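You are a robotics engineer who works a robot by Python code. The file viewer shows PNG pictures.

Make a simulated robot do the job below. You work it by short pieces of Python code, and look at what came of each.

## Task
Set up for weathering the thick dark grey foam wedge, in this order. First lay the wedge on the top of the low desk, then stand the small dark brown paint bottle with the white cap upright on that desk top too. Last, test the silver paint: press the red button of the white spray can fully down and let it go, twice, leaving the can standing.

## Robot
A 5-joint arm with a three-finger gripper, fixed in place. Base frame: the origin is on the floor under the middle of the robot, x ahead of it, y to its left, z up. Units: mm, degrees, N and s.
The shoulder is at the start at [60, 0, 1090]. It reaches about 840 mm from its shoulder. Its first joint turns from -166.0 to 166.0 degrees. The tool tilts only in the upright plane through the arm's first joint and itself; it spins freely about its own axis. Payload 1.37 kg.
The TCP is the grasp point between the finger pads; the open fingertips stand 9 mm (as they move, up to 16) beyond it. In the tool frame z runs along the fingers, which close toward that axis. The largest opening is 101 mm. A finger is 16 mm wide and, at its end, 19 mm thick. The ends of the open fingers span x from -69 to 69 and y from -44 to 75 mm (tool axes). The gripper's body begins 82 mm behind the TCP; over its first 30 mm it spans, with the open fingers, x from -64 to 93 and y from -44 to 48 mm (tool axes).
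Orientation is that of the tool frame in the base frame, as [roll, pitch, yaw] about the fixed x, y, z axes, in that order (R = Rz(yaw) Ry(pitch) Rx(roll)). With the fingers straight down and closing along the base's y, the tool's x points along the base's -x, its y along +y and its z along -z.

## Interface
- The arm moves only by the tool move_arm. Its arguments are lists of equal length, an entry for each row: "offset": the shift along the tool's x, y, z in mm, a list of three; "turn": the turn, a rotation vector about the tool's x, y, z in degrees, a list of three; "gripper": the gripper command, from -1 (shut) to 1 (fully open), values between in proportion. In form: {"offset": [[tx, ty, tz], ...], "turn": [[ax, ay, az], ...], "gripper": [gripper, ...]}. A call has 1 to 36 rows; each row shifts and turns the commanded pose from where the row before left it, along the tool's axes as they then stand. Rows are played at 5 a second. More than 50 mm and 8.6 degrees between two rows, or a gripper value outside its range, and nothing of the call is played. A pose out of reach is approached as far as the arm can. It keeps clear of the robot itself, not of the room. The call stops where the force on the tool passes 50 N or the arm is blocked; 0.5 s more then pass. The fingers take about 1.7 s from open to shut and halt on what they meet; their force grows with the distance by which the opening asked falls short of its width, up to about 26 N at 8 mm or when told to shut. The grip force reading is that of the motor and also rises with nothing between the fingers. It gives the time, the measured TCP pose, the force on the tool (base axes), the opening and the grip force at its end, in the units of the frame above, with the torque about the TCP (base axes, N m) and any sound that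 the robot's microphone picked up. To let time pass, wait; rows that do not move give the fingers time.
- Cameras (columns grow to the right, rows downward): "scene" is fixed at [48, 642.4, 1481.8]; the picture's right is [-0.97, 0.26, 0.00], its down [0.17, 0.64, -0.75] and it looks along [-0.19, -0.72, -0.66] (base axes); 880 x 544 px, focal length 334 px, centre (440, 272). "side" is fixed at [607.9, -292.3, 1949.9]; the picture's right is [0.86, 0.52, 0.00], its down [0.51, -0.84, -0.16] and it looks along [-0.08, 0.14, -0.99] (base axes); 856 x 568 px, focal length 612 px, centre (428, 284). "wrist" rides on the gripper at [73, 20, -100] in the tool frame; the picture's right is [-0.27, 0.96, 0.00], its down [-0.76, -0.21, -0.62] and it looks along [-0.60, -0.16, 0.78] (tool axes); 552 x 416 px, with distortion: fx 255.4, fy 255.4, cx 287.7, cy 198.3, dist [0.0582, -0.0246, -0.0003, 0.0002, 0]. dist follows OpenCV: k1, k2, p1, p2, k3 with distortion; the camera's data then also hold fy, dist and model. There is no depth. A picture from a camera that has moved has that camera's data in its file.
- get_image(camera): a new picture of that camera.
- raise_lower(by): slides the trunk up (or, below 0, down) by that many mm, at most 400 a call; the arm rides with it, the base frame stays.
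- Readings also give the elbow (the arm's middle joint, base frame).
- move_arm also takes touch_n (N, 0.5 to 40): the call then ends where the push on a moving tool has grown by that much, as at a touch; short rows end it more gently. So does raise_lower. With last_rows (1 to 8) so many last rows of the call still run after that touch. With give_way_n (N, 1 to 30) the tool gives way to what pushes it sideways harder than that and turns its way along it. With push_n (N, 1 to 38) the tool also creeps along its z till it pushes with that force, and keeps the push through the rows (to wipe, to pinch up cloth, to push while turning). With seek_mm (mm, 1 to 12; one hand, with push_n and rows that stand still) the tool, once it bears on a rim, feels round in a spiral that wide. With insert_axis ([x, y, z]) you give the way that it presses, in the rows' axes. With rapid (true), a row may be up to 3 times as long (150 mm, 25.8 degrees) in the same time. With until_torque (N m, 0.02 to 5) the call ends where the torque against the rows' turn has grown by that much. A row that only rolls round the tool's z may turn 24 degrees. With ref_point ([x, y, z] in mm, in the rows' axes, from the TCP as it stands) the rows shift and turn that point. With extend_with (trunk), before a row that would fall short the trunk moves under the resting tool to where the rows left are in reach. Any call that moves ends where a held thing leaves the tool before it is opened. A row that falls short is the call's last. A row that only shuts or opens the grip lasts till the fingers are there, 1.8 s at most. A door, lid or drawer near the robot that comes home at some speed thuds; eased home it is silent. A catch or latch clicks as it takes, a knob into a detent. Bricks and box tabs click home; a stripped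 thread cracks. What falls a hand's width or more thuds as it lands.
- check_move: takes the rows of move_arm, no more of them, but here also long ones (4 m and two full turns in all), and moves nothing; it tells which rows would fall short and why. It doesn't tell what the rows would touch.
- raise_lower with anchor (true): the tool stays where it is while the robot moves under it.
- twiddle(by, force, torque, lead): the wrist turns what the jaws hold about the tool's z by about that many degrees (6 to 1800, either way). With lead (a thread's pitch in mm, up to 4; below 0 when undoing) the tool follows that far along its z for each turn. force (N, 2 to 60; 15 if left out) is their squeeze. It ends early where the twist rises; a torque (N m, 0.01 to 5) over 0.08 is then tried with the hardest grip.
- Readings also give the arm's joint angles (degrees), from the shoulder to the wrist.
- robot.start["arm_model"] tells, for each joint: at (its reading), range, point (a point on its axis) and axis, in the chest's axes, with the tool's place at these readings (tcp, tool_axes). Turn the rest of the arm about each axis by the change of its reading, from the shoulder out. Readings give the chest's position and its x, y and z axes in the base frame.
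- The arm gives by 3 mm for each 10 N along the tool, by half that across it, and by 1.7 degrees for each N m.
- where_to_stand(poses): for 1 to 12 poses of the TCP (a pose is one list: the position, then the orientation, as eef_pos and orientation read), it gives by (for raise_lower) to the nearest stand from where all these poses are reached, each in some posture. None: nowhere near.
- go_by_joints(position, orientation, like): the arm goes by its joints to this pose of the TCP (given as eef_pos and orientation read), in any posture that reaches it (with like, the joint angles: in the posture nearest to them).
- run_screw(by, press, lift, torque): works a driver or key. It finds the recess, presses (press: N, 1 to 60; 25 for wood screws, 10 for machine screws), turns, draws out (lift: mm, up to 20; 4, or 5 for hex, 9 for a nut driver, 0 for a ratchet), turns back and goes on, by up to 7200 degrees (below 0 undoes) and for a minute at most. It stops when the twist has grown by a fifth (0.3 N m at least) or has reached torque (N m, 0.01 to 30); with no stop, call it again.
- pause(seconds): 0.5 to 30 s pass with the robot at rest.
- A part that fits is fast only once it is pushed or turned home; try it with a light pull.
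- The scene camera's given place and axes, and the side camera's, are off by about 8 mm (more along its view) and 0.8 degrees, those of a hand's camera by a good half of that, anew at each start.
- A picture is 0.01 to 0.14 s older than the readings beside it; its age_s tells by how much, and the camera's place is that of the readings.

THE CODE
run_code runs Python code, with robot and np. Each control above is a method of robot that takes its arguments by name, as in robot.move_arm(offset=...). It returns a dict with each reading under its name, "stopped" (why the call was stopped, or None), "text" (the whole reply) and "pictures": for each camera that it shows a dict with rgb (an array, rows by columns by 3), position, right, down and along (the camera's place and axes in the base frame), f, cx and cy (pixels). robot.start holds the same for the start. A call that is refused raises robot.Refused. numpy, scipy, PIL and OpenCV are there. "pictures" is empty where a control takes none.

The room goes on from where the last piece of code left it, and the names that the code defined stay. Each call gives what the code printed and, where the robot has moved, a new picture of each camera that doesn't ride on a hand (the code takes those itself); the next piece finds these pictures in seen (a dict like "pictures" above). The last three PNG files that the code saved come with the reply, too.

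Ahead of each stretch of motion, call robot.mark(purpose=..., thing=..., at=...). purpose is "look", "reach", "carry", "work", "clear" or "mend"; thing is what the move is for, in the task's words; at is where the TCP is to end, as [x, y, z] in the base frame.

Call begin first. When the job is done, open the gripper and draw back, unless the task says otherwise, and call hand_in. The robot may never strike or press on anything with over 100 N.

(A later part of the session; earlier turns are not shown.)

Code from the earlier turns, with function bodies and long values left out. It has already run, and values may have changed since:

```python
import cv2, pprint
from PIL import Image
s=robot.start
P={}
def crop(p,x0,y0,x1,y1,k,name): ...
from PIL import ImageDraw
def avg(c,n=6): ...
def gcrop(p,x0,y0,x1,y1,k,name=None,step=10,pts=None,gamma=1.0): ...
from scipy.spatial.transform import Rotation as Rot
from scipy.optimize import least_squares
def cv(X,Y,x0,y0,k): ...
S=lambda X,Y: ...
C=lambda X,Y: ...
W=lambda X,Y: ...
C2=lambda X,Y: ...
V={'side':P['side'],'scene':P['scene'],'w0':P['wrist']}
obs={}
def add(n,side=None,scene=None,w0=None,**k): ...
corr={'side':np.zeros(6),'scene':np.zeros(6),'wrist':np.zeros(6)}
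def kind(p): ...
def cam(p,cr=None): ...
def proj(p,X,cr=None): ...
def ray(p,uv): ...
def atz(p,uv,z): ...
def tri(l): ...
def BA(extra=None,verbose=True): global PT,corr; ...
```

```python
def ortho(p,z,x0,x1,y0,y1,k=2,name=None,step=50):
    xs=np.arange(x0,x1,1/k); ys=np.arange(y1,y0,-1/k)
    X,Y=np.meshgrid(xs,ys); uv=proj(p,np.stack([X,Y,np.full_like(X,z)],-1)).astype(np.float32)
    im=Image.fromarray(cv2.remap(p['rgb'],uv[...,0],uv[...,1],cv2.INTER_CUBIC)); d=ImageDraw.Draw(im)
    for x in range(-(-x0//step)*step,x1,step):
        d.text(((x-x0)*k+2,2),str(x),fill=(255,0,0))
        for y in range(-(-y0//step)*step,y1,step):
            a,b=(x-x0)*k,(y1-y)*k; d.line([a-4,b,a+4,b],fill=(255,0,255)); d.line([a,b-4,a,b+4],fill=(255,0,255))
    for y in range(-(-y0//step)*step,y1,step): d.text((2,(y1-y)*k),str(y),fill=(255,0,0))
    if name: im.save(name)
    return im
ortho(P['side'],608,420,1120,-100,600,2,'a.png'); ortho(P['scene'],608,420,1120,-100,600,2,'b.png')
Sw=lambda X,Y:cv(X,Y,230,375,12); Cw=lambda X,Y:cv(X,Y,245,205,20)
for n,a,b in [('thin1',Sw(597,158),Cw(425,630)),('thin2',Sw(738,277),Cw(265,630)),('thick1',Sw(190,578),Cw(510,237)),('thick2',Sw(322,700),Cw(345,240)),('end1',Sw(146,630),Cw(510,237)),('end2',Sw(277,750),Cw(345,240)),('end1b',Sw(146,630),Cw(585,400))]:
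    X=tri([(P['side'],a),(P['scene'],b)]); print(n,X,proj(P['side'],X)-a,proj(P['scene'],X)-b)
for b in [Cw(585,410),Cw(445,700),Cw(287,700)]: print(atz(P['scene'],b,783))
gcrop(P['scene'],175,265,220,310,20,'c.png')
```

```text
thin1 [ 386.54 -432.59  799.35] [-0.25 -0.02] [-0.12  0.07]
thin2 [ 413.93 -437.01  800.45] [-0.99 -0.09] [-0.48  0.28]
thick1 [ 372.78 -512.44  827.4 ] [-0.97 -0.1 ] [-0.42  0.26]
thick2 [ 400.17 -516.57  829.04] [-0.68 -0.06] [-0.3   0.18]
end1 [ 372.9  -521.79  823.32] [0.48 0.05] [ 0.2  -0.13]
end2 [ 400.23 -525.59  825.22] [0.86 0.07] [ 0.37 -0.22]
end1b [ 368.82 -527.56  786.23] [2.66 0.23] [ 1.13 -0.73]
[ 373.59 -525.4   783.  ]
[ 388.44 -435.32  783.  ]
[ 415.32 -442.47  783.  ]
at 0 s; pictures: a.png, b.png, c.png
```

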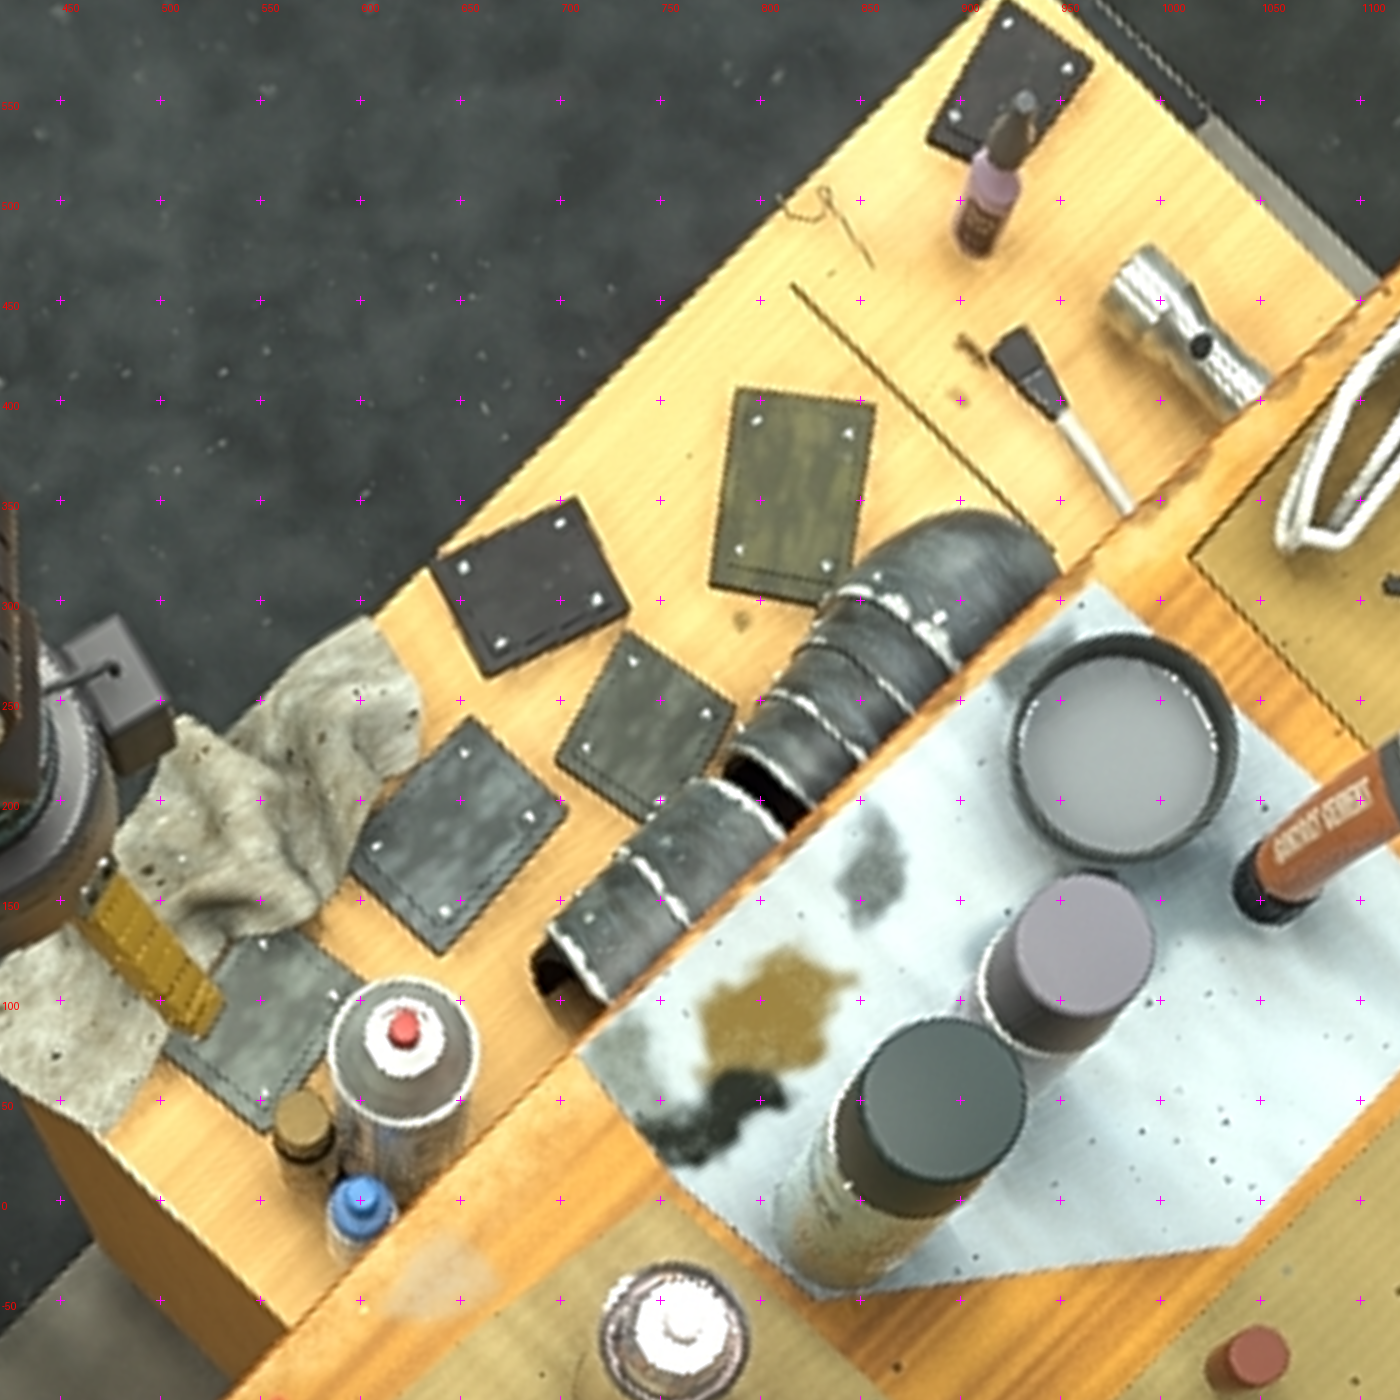

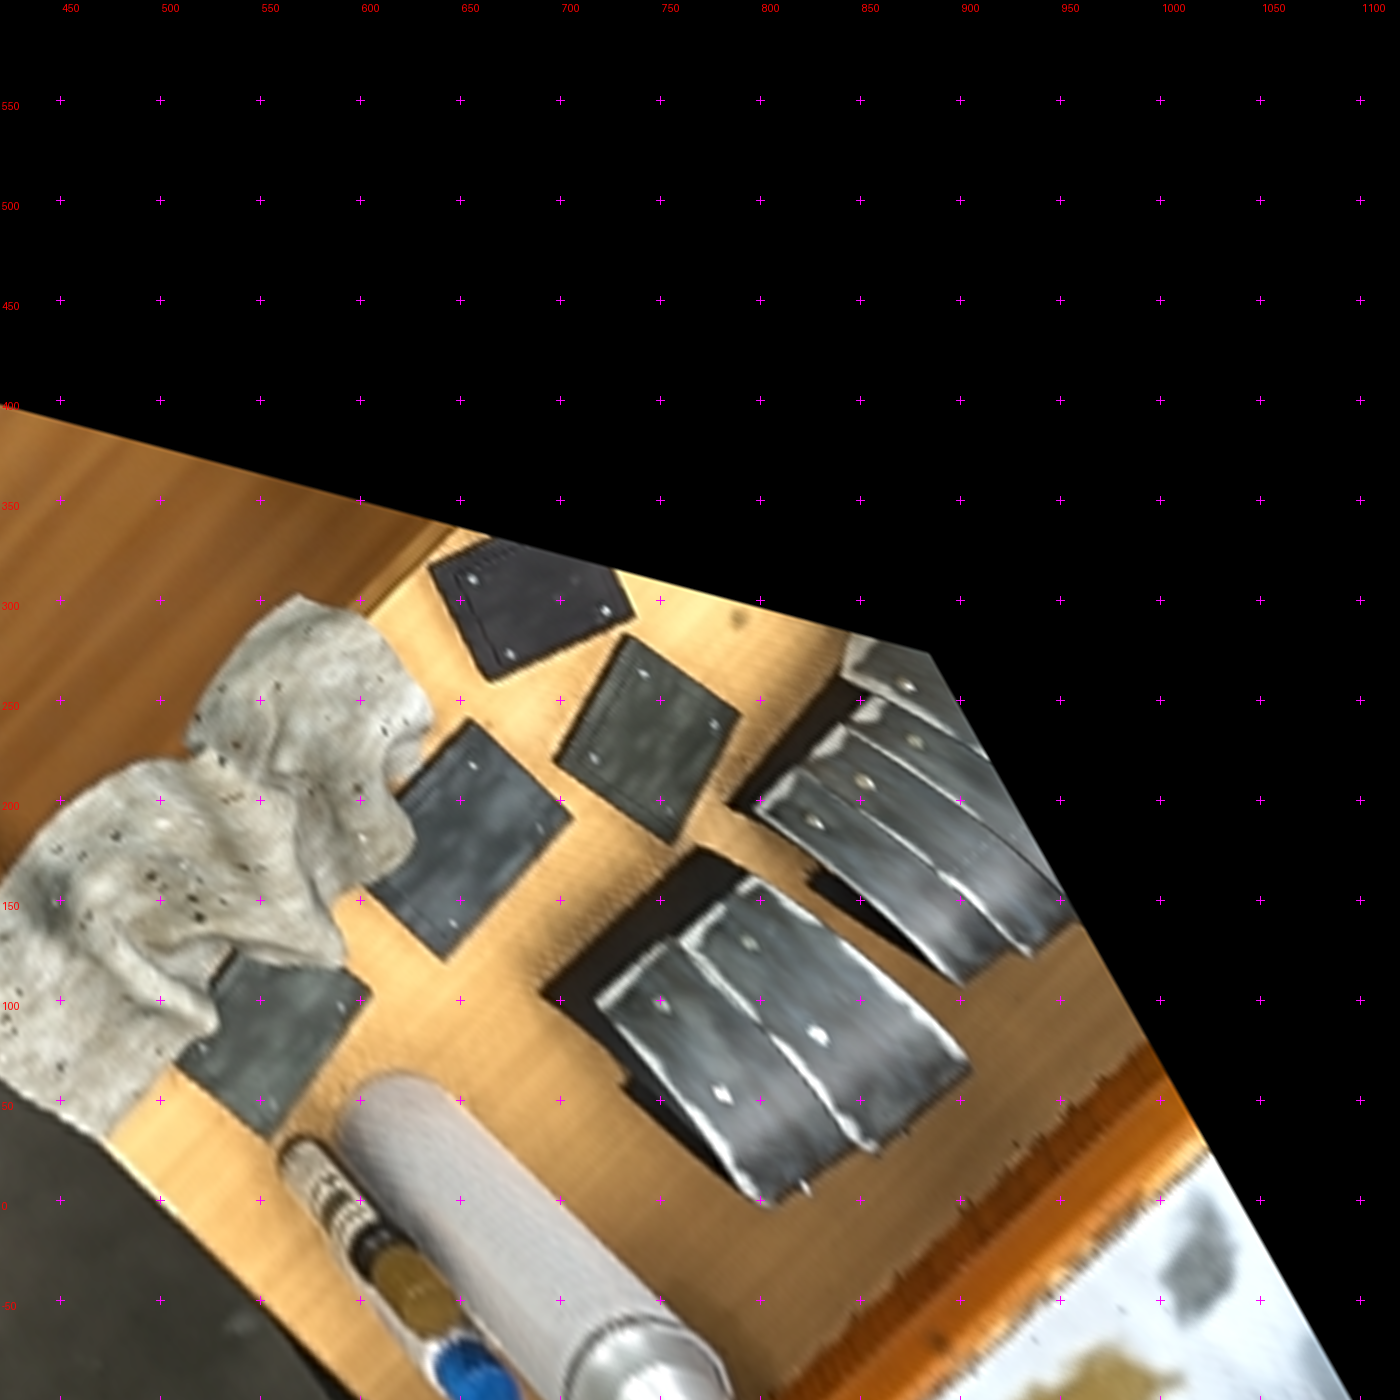

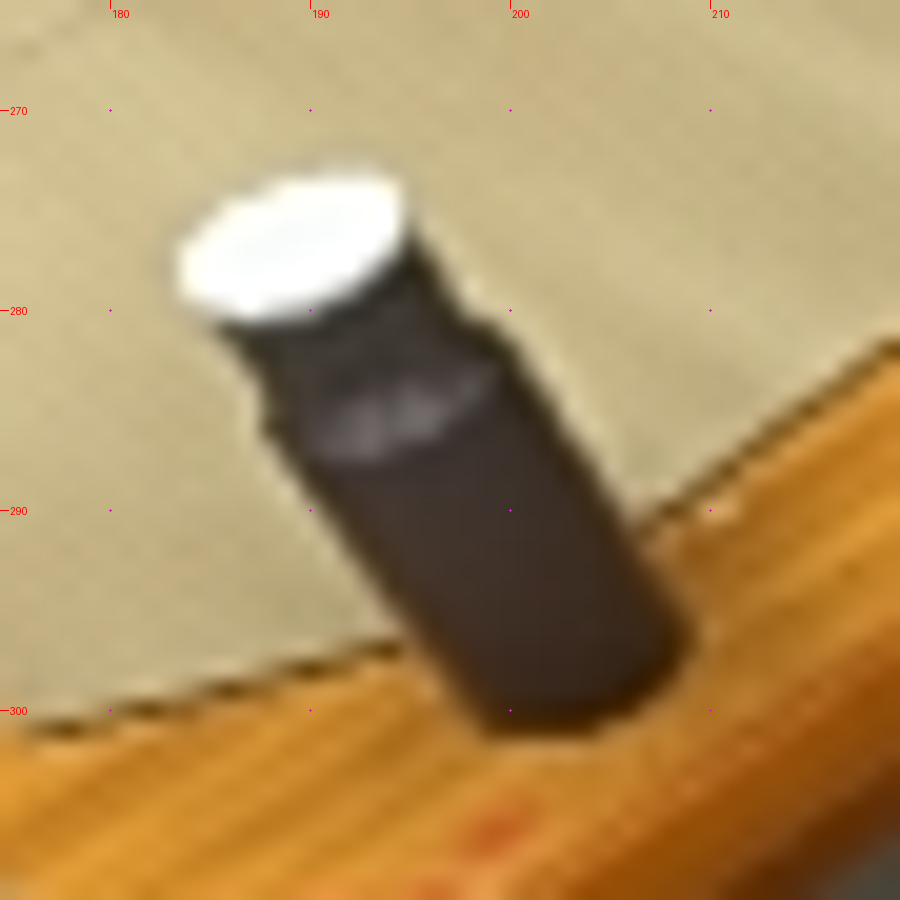

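```python
ortho(P['wrist'],608,440,780,-100,240,4,'a.png',step=20)
SH=np.array([60.3,0.0])
def ori(pos,head,tilt=0):
    # head: heading of tool x (deg) ; tilt: fingers lean outward
    a=np.radians(head); x=np.array([np.cos(a),np.sin(a),0]); z=np.array([0,0,-1.]); R=np.array([x,np.cross(z,x),z]).T
    d=np.array(pos[:2])-SH; d/=np.linalg.norm(d); ax=np.array([d[1],-d[0],0])
    return Rot.from_rotvec(ax*np.radians(tilt)).as_matrix()@R
def rpy(R): return Rot.from_matrix(R).as_euler('xyz',degrees=True)
def pose(pos,head,tilt=0): return [float(v) for v in list(pos)+list(rpy(ori(pos,head,tilt)))]
for nm,ps in [('wedge',[pose([400,-492,806],261.4)]),('wedge up',[pose([400,-492,806],261.4),pose([400,-492,900],261.4)]),('wplace',[pose([510,20,631],133.5)]),('bottle',[pose([532,-180,862],150)]),('button',[pose([619,32,815],150)])]+[(f'b{p,t}',[pose([*p,690],150,t)]) for p in [(650,98),(657,103),(665,112),(680,130)] for t in (0,2,4,6,9)]:
    r=robot.where_to_stand(poses=ps); print(nm,r['text'])
def circ(c,r,z,n=40):
    t=np.linspace(0,2*np.pi,n); return np.stack([c[0]+r*np.cos(t),c[1]+r*np.sin(t),np.full(n,z)],-1)
rim=tri([(P['side'],S(775,674)),(P['scene'],C(571,314)),(P['wrist'],W(555,602))]); print(rim, np.linalg.norm(atz(P['side'],S(658,674),rim[2])-atz(P['side'],S(892,674),rim[2])))
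gold=tri([(P['side'],S(584,681)),(P['scene'],C(800,345)),(P['wrist'],W(485,447))]); print(gold)
pts=np.r_[circ(PT['cap'],13.5,867),circ(PT['cap'],15.5,783),circ(PT['cap'],15.5,843)]
gcrop(P['scene'],175,265,220,310,20,'b.png',pts=proj(P['scene'],pts))
pts=np.r_[circ(rim,32,rim[2]),circ(rim,32,608),circ(gold,14,608),circ(PT['blue'],16,608)]
gcrop(P['wrist'],260,60,380,180,8,'c.png',pts=proj(P['wrist'],pts))
```

```text
wedge by: None
wedge up by: None
wplace by: -100.0
bottle by: 0.0
button by: 0.0
b((650, 98), 0) by: None
b((650, 98), 2) by: None
b((650, 98), 4) by: None
b((650, 98), 6) by: -200.0
b((650, 98), 9) by: -100.0
b((657, 103), 0) by: None
b((657, 103), 2) by: None
b((657, 103), 4) by: None
b((657, 103), 6) by: None
b((657, 103), 9) by: -100.0
b((665, 112), 0) by: None
b((665, 112), 2) by: None
b((665, 112), 4) by: None
b((665, 112), 6) by: None
b((665, 112), 9) by: None
b((680, 130), 0) by: None
b((680, 130), 2) by: None
b((680, 130), 4) by: None
b((680, 130), 6) by: None
b((680, 130), 9) by: None
[620.32  32.58 763.72] 66.57528727633793
[573.54  18.26 697.31]
at 0 s; pictures: scene, side, a.png, b.png, c.png
```

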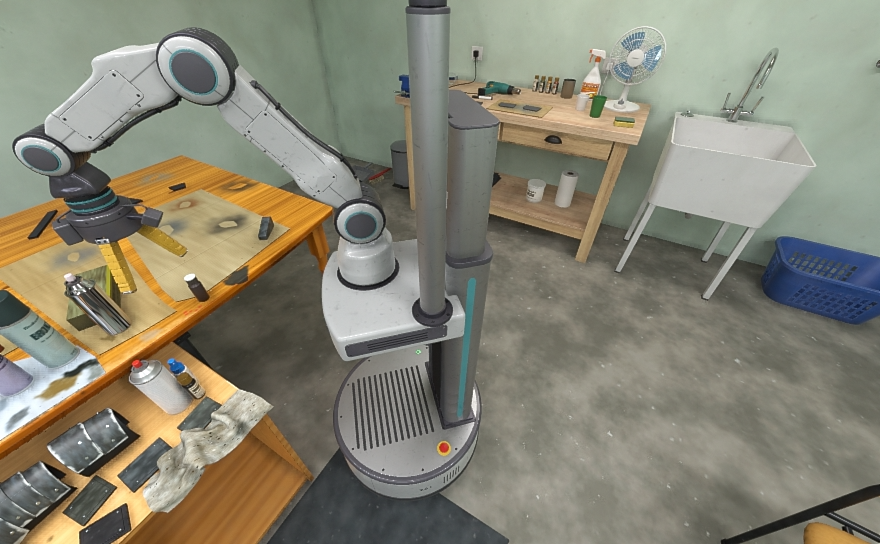

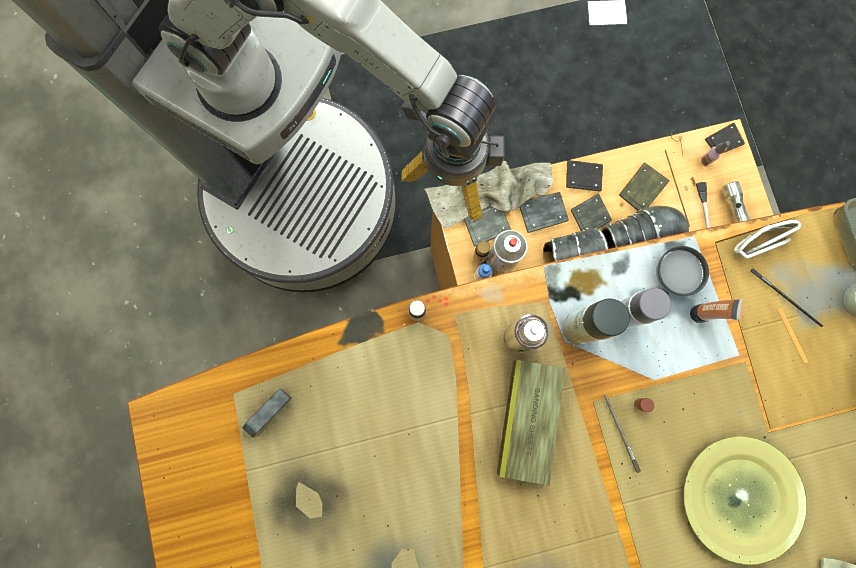

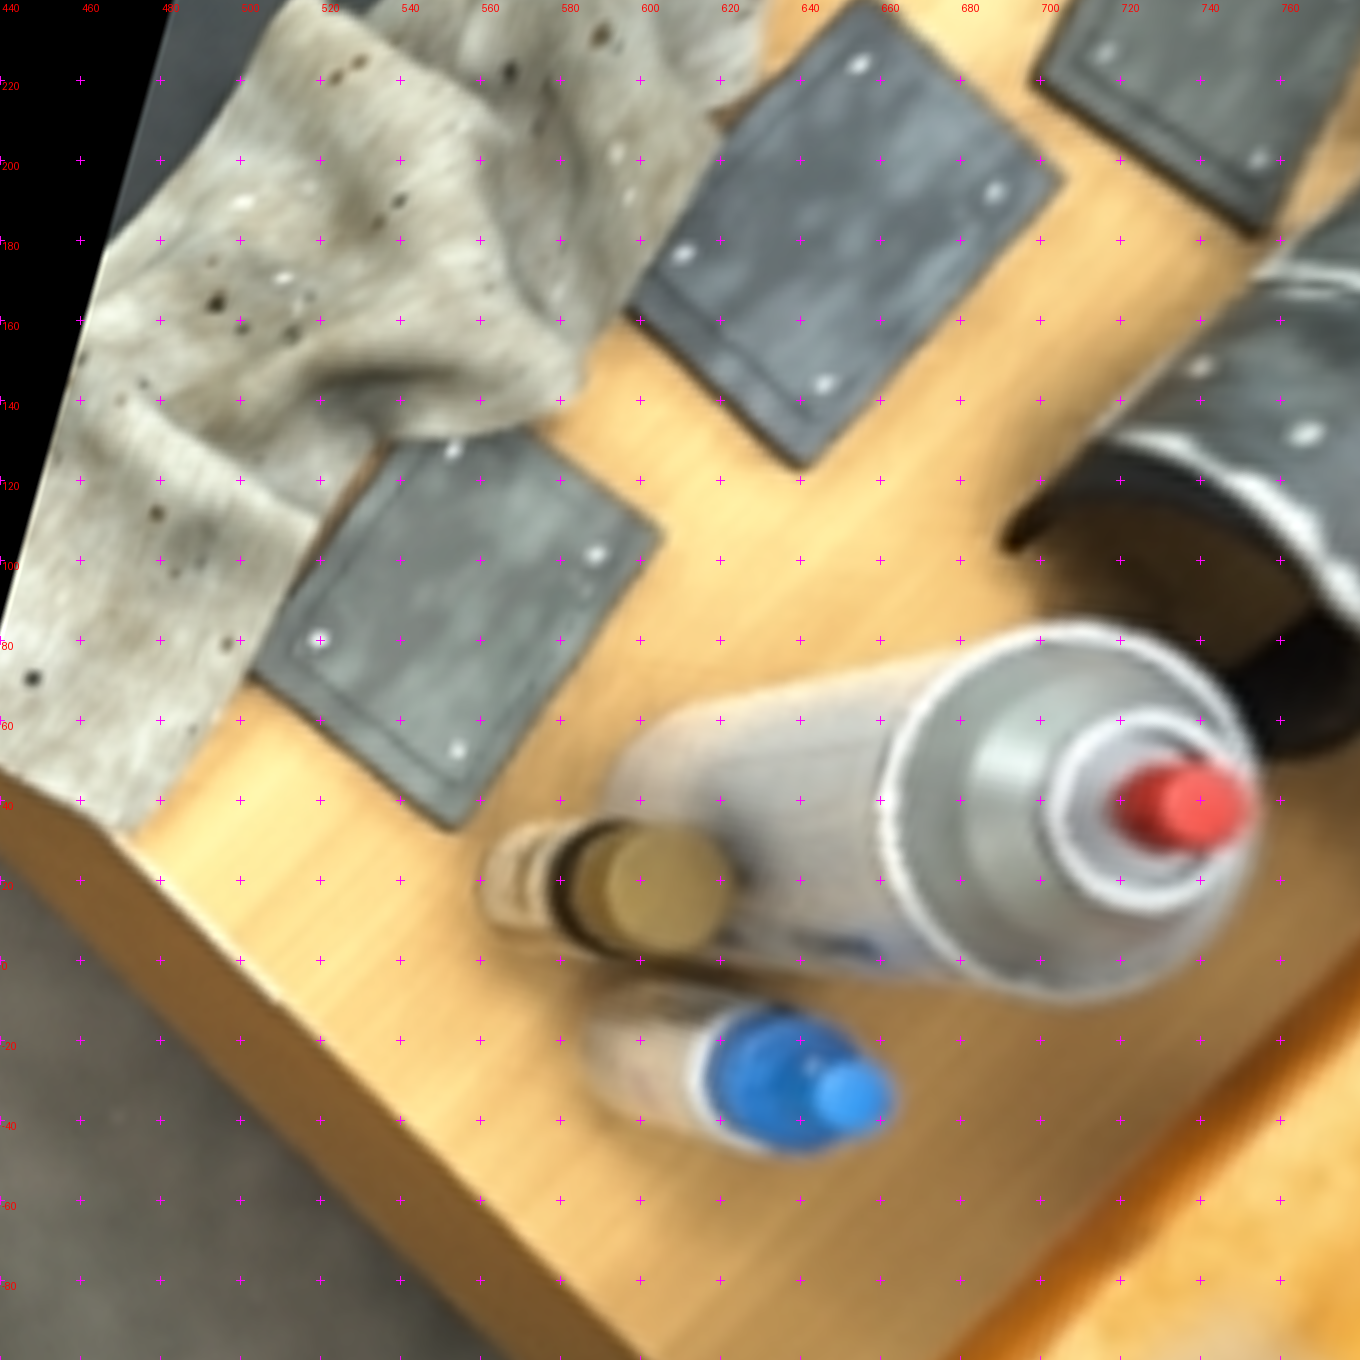

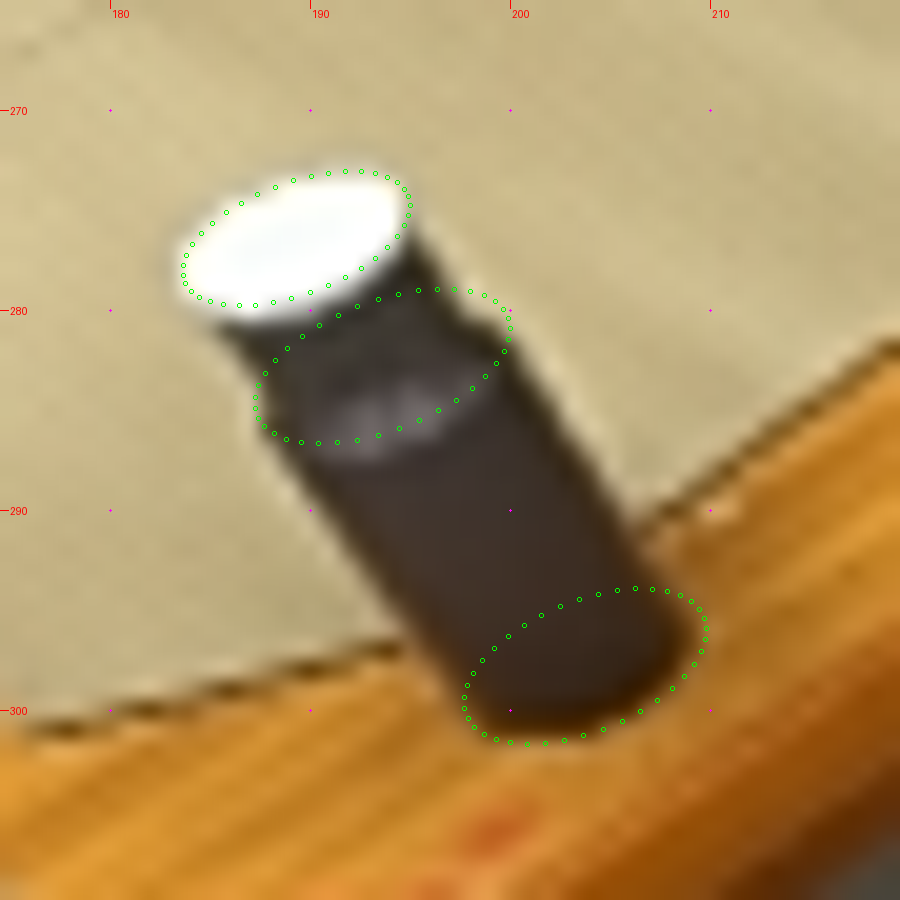

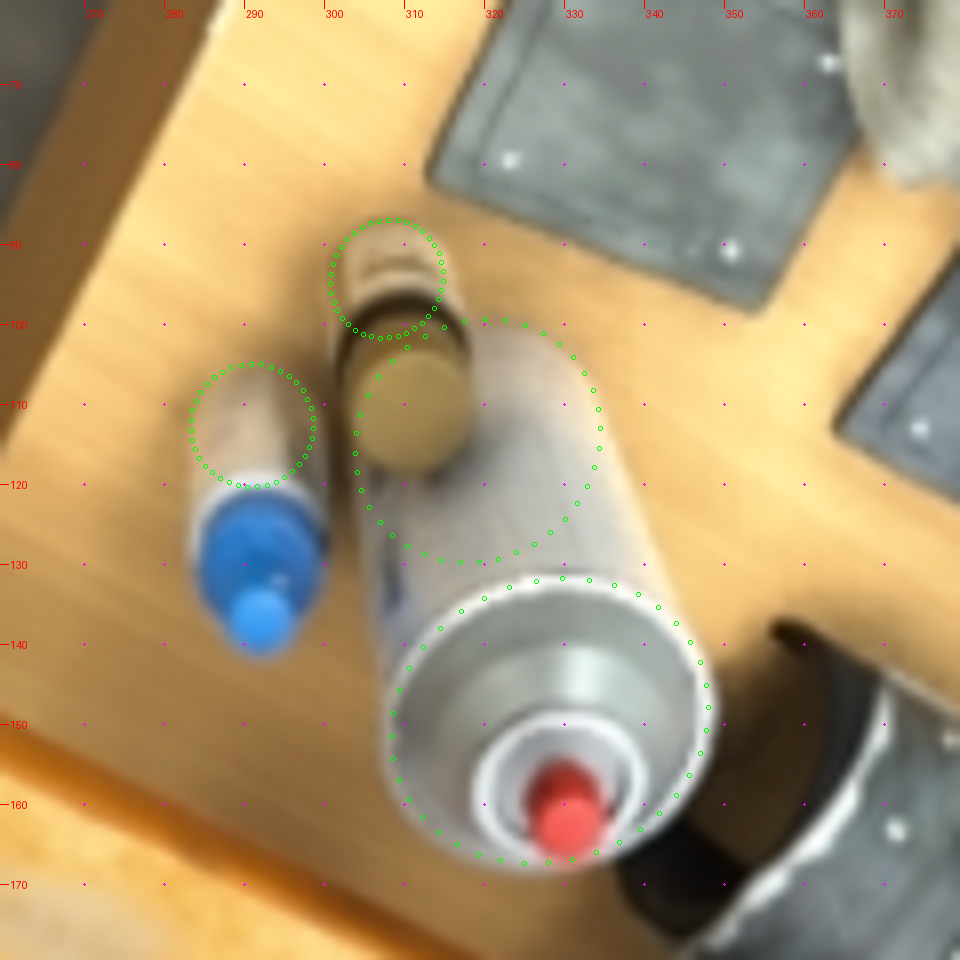

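```python
def Rof(o): return Rot.from_euler('xyz',o,degrees=True).as_matrix()
cur=dict(p=np.array(s['eef_pos']),R=Rof(s['orientation']))
def rows(poses,p0=None,R0=None):
    p=cur['p'] if p0 is None else p0; R=cur['R'] if R0 is None else R0; off=[];tu=[]
    for q,Q in poses:
        off.append((R.T@(np.array(q)-p)).tolist()); tu.append(Rot.from_matrix(R.T@Q).as_rotvec(degrees=True).tolist()); p,R=np.array(q),Q
    return off,tu
def chk(l):
    off,tu=rows([(np.array(p,float),ori(p,h,t)) for p,h,t in l]); 
    return robot.check_move(offset=off,turn=tu,gripper=[1]*len(off))
for t in (0,2,3,4,5,6,8):
    r=chk([([470,-150,1030],205,0),([430,-320,980],235,0),([400,-470,900],261,t),([391,-492,806],261,t)]); print(t,r['text'])
for x in (620,630,640,645,650,655,660):
    r=chk([([560,0,950],180,0),([x,0,855],180,0)]); print(x,r['text'])
```

```text
0 every row is in reach
2 every row is in reach
3 every row is in reach
4 every row is in reach
5 every row is in reach
6 every row is in reach
8 every row is in reach
620 every row is in reach
630 every row is in reach
640 every row is in reach
645 every row is in reach
650 every row is in reach
655 every row is in reach
660 every row is in reach
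at 0 s; pictures: scene, side
```

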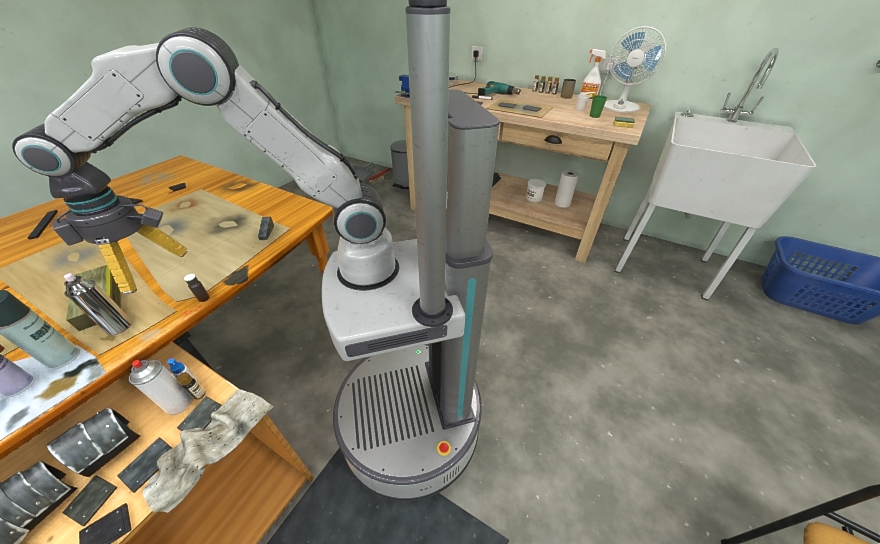

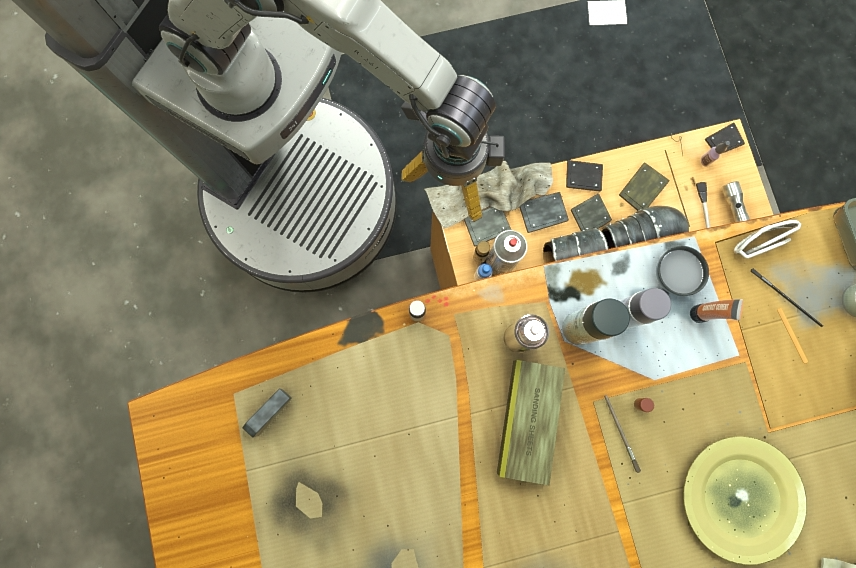

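```python
for x in (662,665,668,672,680,700):
    r=chk([([560,0,950],180,0),([x,0,855],180,0)]); print(x,r['text'])
for z in (800,750,700,690):
    r=chk([([560,0,950],180,0),([650,98,z],150,0)]); print(z,r['text'])
print(chk([([510,20,631],133,0)])['text'])
def wedge_pts(c,ang,L=90,Wd=28,h1=15,h2=45,z0=783,d=8,n=12):
    a=np.radians(ang); e=np.array([np.cos(a),np.sin(a),0]); f=np.array([-e[1],e[0],0]); c=np.array([c[0],c[1],z0])
    prof=[(-L/2,0),(-L/2,h1),(L/2-d,h2),(L/2,h2-6),(L/2,0),(-L/2,0)]; out=[]
    for sg in (-1,1):
        for (a0,b0),(a1,b1) in zip(prof,prof[1:]):
            for t in np.linspace(0,1,n): out.append(c+e*(a0+(a1-a0)*t)+f*sg*Wd/2+[0,0,b0+(b1-b0)*t])
    for a0,b0 in prof:
        for t in np.linspace(-1,1,6): out.append(c+e*a0+f*t*Wd/2+[0,0,b0])
    return np.array(out)
w=wedge_pts((394,-481),261.4,L=90)
gcrop(P['side'],230,375,310,450,10,'a.png',pts=proj(P['side'],w)); gcrop(P['scene'],245,205,290,250,16,'b.png',pts=proj(P['scene'],w))
```

```text
662 every row is in reach
665 every row is in reach
668 every row is in reach
672 would fall short: row 2 (row 2: the arm is stretched; short by 6.0 mm and 0.0 degrees; no clear posture reaches the last pose from here; it does with the tool turned by [0.0, -15.0, 0.0] degrees about the base axes; with extend_with the robot looks for a place from which the rows are in reach)
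680 would fall short: row 2 (row 2: the arm is stretched; short by 18.0 mm and 0.0 degrees; no clear posture reaches the last pose from here; it does with the tool turned by [0.0, -15.0, 0.0] degrees about the base axes; with extend_with the robot looks for a place from which the rows are in reach)
700 would fall short: row 2 (row 2: the arm is stretched; short by 42.0 mm and 0.0 degrees; no clear posture reaches the last pose from here; it does with the tool turned by [0.0, -30.0, 0.0] degrees about the base axes; with extend_with the robot looks for a place from which the rows are in reach)
800 every row is in reach
750 would fall short: row 2 (row 2: the arm is stretched; short by 6.0 mm and 1.0 degrees; the last pose is in reach with the trunk moved by -50.0 mm; with extend_with the robot looks for a place from which the rows are in reach)
700 would fall short: row 2 (row 2: the arm is stretched; short by 25.0 mm and 3.0 degrees; the last pose is in reach with the trunk moved by -100.0 mm; with extend_with the robot looks for a place from which the rows are in reach)
690 would fall short: row 2 (row 2: the arm is stretched; short by 31.0 mm and 3.0 degrees; the last pose is in reach with the trunk moved by -100.0 mm; with extend_with the robot looks for a place from which the rows are in reach)
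every row is in reach
at 0 s; pictures: scene, side, a.png, b.png
```

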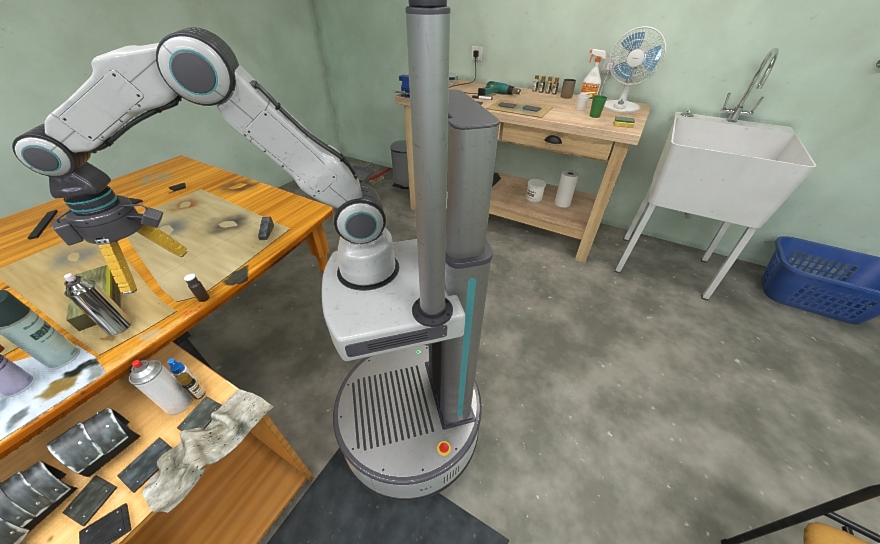

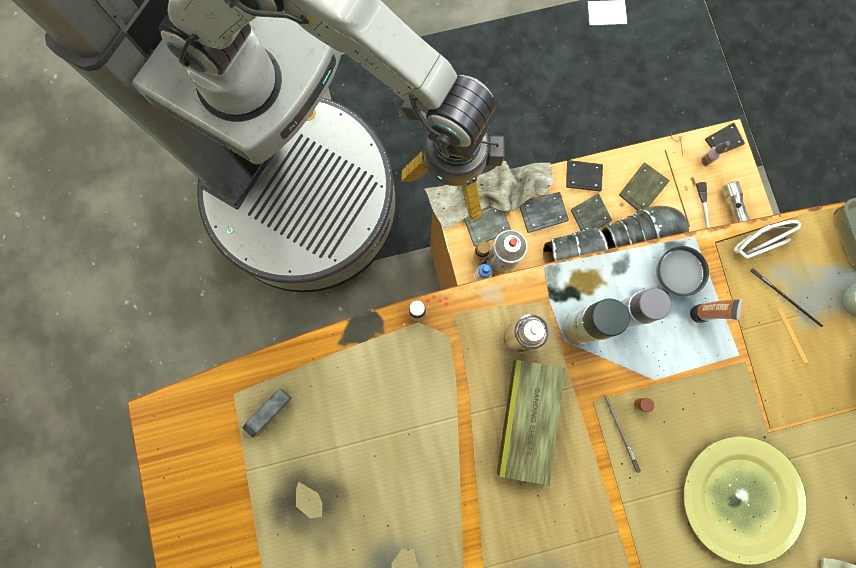

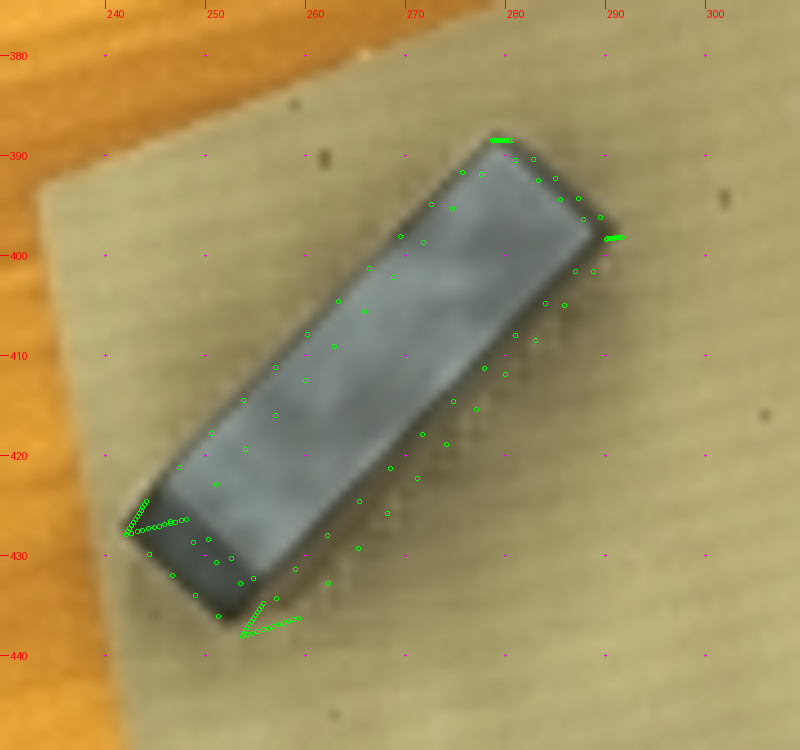

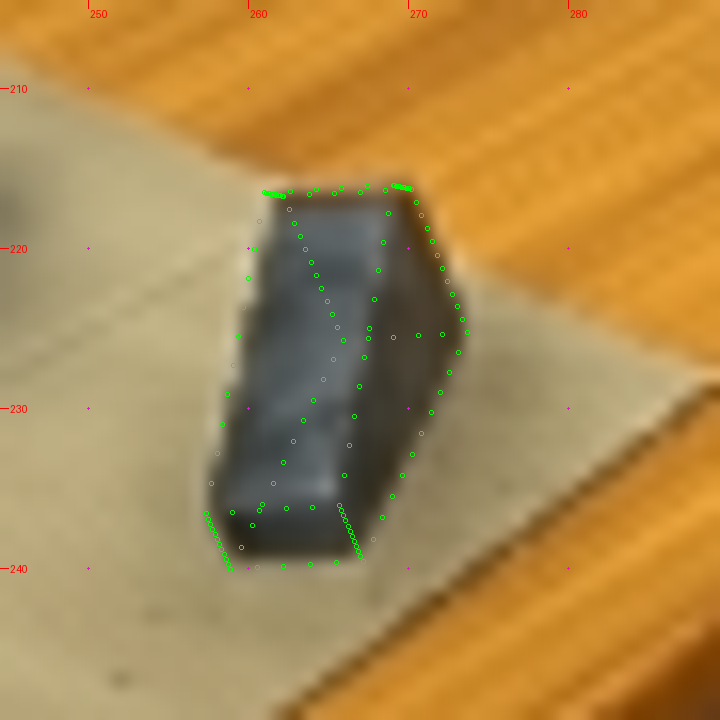

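```python
from scipy.interpolate import PchipInterpolator
st=dict(p=np.array(s['eef_pos']),h=180.,t=0.,g=1.)
cur=dict(p=st['p'].copy(),R=ori(st['p'],180,0))
def plan(wps,step=40,dturn=7.5,n=None):
    # Bezier through control points (x,y,z,head,tilt), eased
    Cp=np.array([[*st['p'],st['h'],st['t']]]+[list(w) for w in wps],float)
    u=np.linspace(0,1,400); B=np.repeat(Cp[None],len(u),0)
    while B.shape[1]>1: B=B[:,:-1]*(1-u)[:,None,None]+B[:,1:]*u[:,None,None]
    B=B[:,0]; d=np.diff(B,axis=0); c=np.r_[0,np.cumsum(np.maximum(np.linalg.norm(d[:,:3],axis=1)/step,np.hypot(d[:,3],d[:,4])/dturn)+1e-9)]
    N=n or int(np.ceil(c[-1]))+2
    v=np.minimum(np.minimum(np.arange(1,N+1),np.arange(N,0,-1))/3,1); f=np.cumsum(v)/v.sum()*c[-1]
    return np.stack([np.interp(f,c,B[:,i]) for i in range(5)],1)
def show(r):
    print({k:r.get(k) for k in ('stopped','time_s','eef_pos','orientation','wrist_force','moment','finger_gap','finger_force','joint angles','trunk travel left (down, up)')})
    for l in r['text'].split('\n'):
        if l.split(':')[0] not in s: print('  >',l)
def play(Q,g=None,**kw):
    global last
    off,tu=rows([(q[:3],ori(q[:3],q[3],q[4])) for q in Q])
    G=[st['g']]*len(Q) if g is None else ([g]*len(Q) if np.isscalar(g) else list(g))
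    last=r=robot.move_arm(offset=off,turn=tu,gripper=[float(x) for x in G],**kw)
    q=Q[-1]; st.update(p=np.array(q[:3],float),h=q[3],t=q[4],g=G[-1]); cur.update(p=st['p'].copy(),R=ori(q[:3],q[3],q[4]))
    show(r); print('aim',q,'err',np.array(r['eef_pos'])-q[:3]); return r
def sync():
    st['p']=np.array(last['eef_pos'],float); cur['p']=st['p'].copy()
Q=plan([(470,-200,1020,212,0),(402,-480,950,258,1.5),(400,-494,870,261,1.5)])
off,tu=rows([(q[:3],ori(q[:3],q[3],q[4])) for q in Q]); c=robot.check_move(offset=off,turn=tu,gripper=[1]*len(Q)); print(len(Q),c['text'])
if 'every' in c['text']:
    robot.mark(purpose='reach',thing='thick dark grey foam wedge',at=[400,-494,806])
    play(Q,1)
    V['w1']=avg('wrist',3); gcrop(V['w1'],0,0,552,416,3,'a.png',step=20,pts=proj(V['w1'],wedge_pts((393,-480.5),261,L=89,Wd=26.5)))
```

```text
16 every row is in reach
{'stopped': None, 'time_s': 4.3, 'eef_pos': [400.9, -494.1, 869.7], 'orientation': [-178.7, -0.6, -99.0], 'wrist_force': [0.4, -0.3, 0.1], 'moment': [0.0, 0.0, 0.01], 'finger_gap': 98.5, 'finger_force': 0.1, 'joint angles': [54.4, 72.0, 0.0, 37.9, 0.0, 68.6, -135.2], 'trunk travel left (down, up)': [-489.0, 101.0]}
  > joints allow a turn about the tool's z of: [300.0, -30.0]
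aim [ 400.  -494.   870.   261.     1.5] err [ 0.9 -0.1 -0.3]
at 4 s; pictures: scene, side, a.png
```

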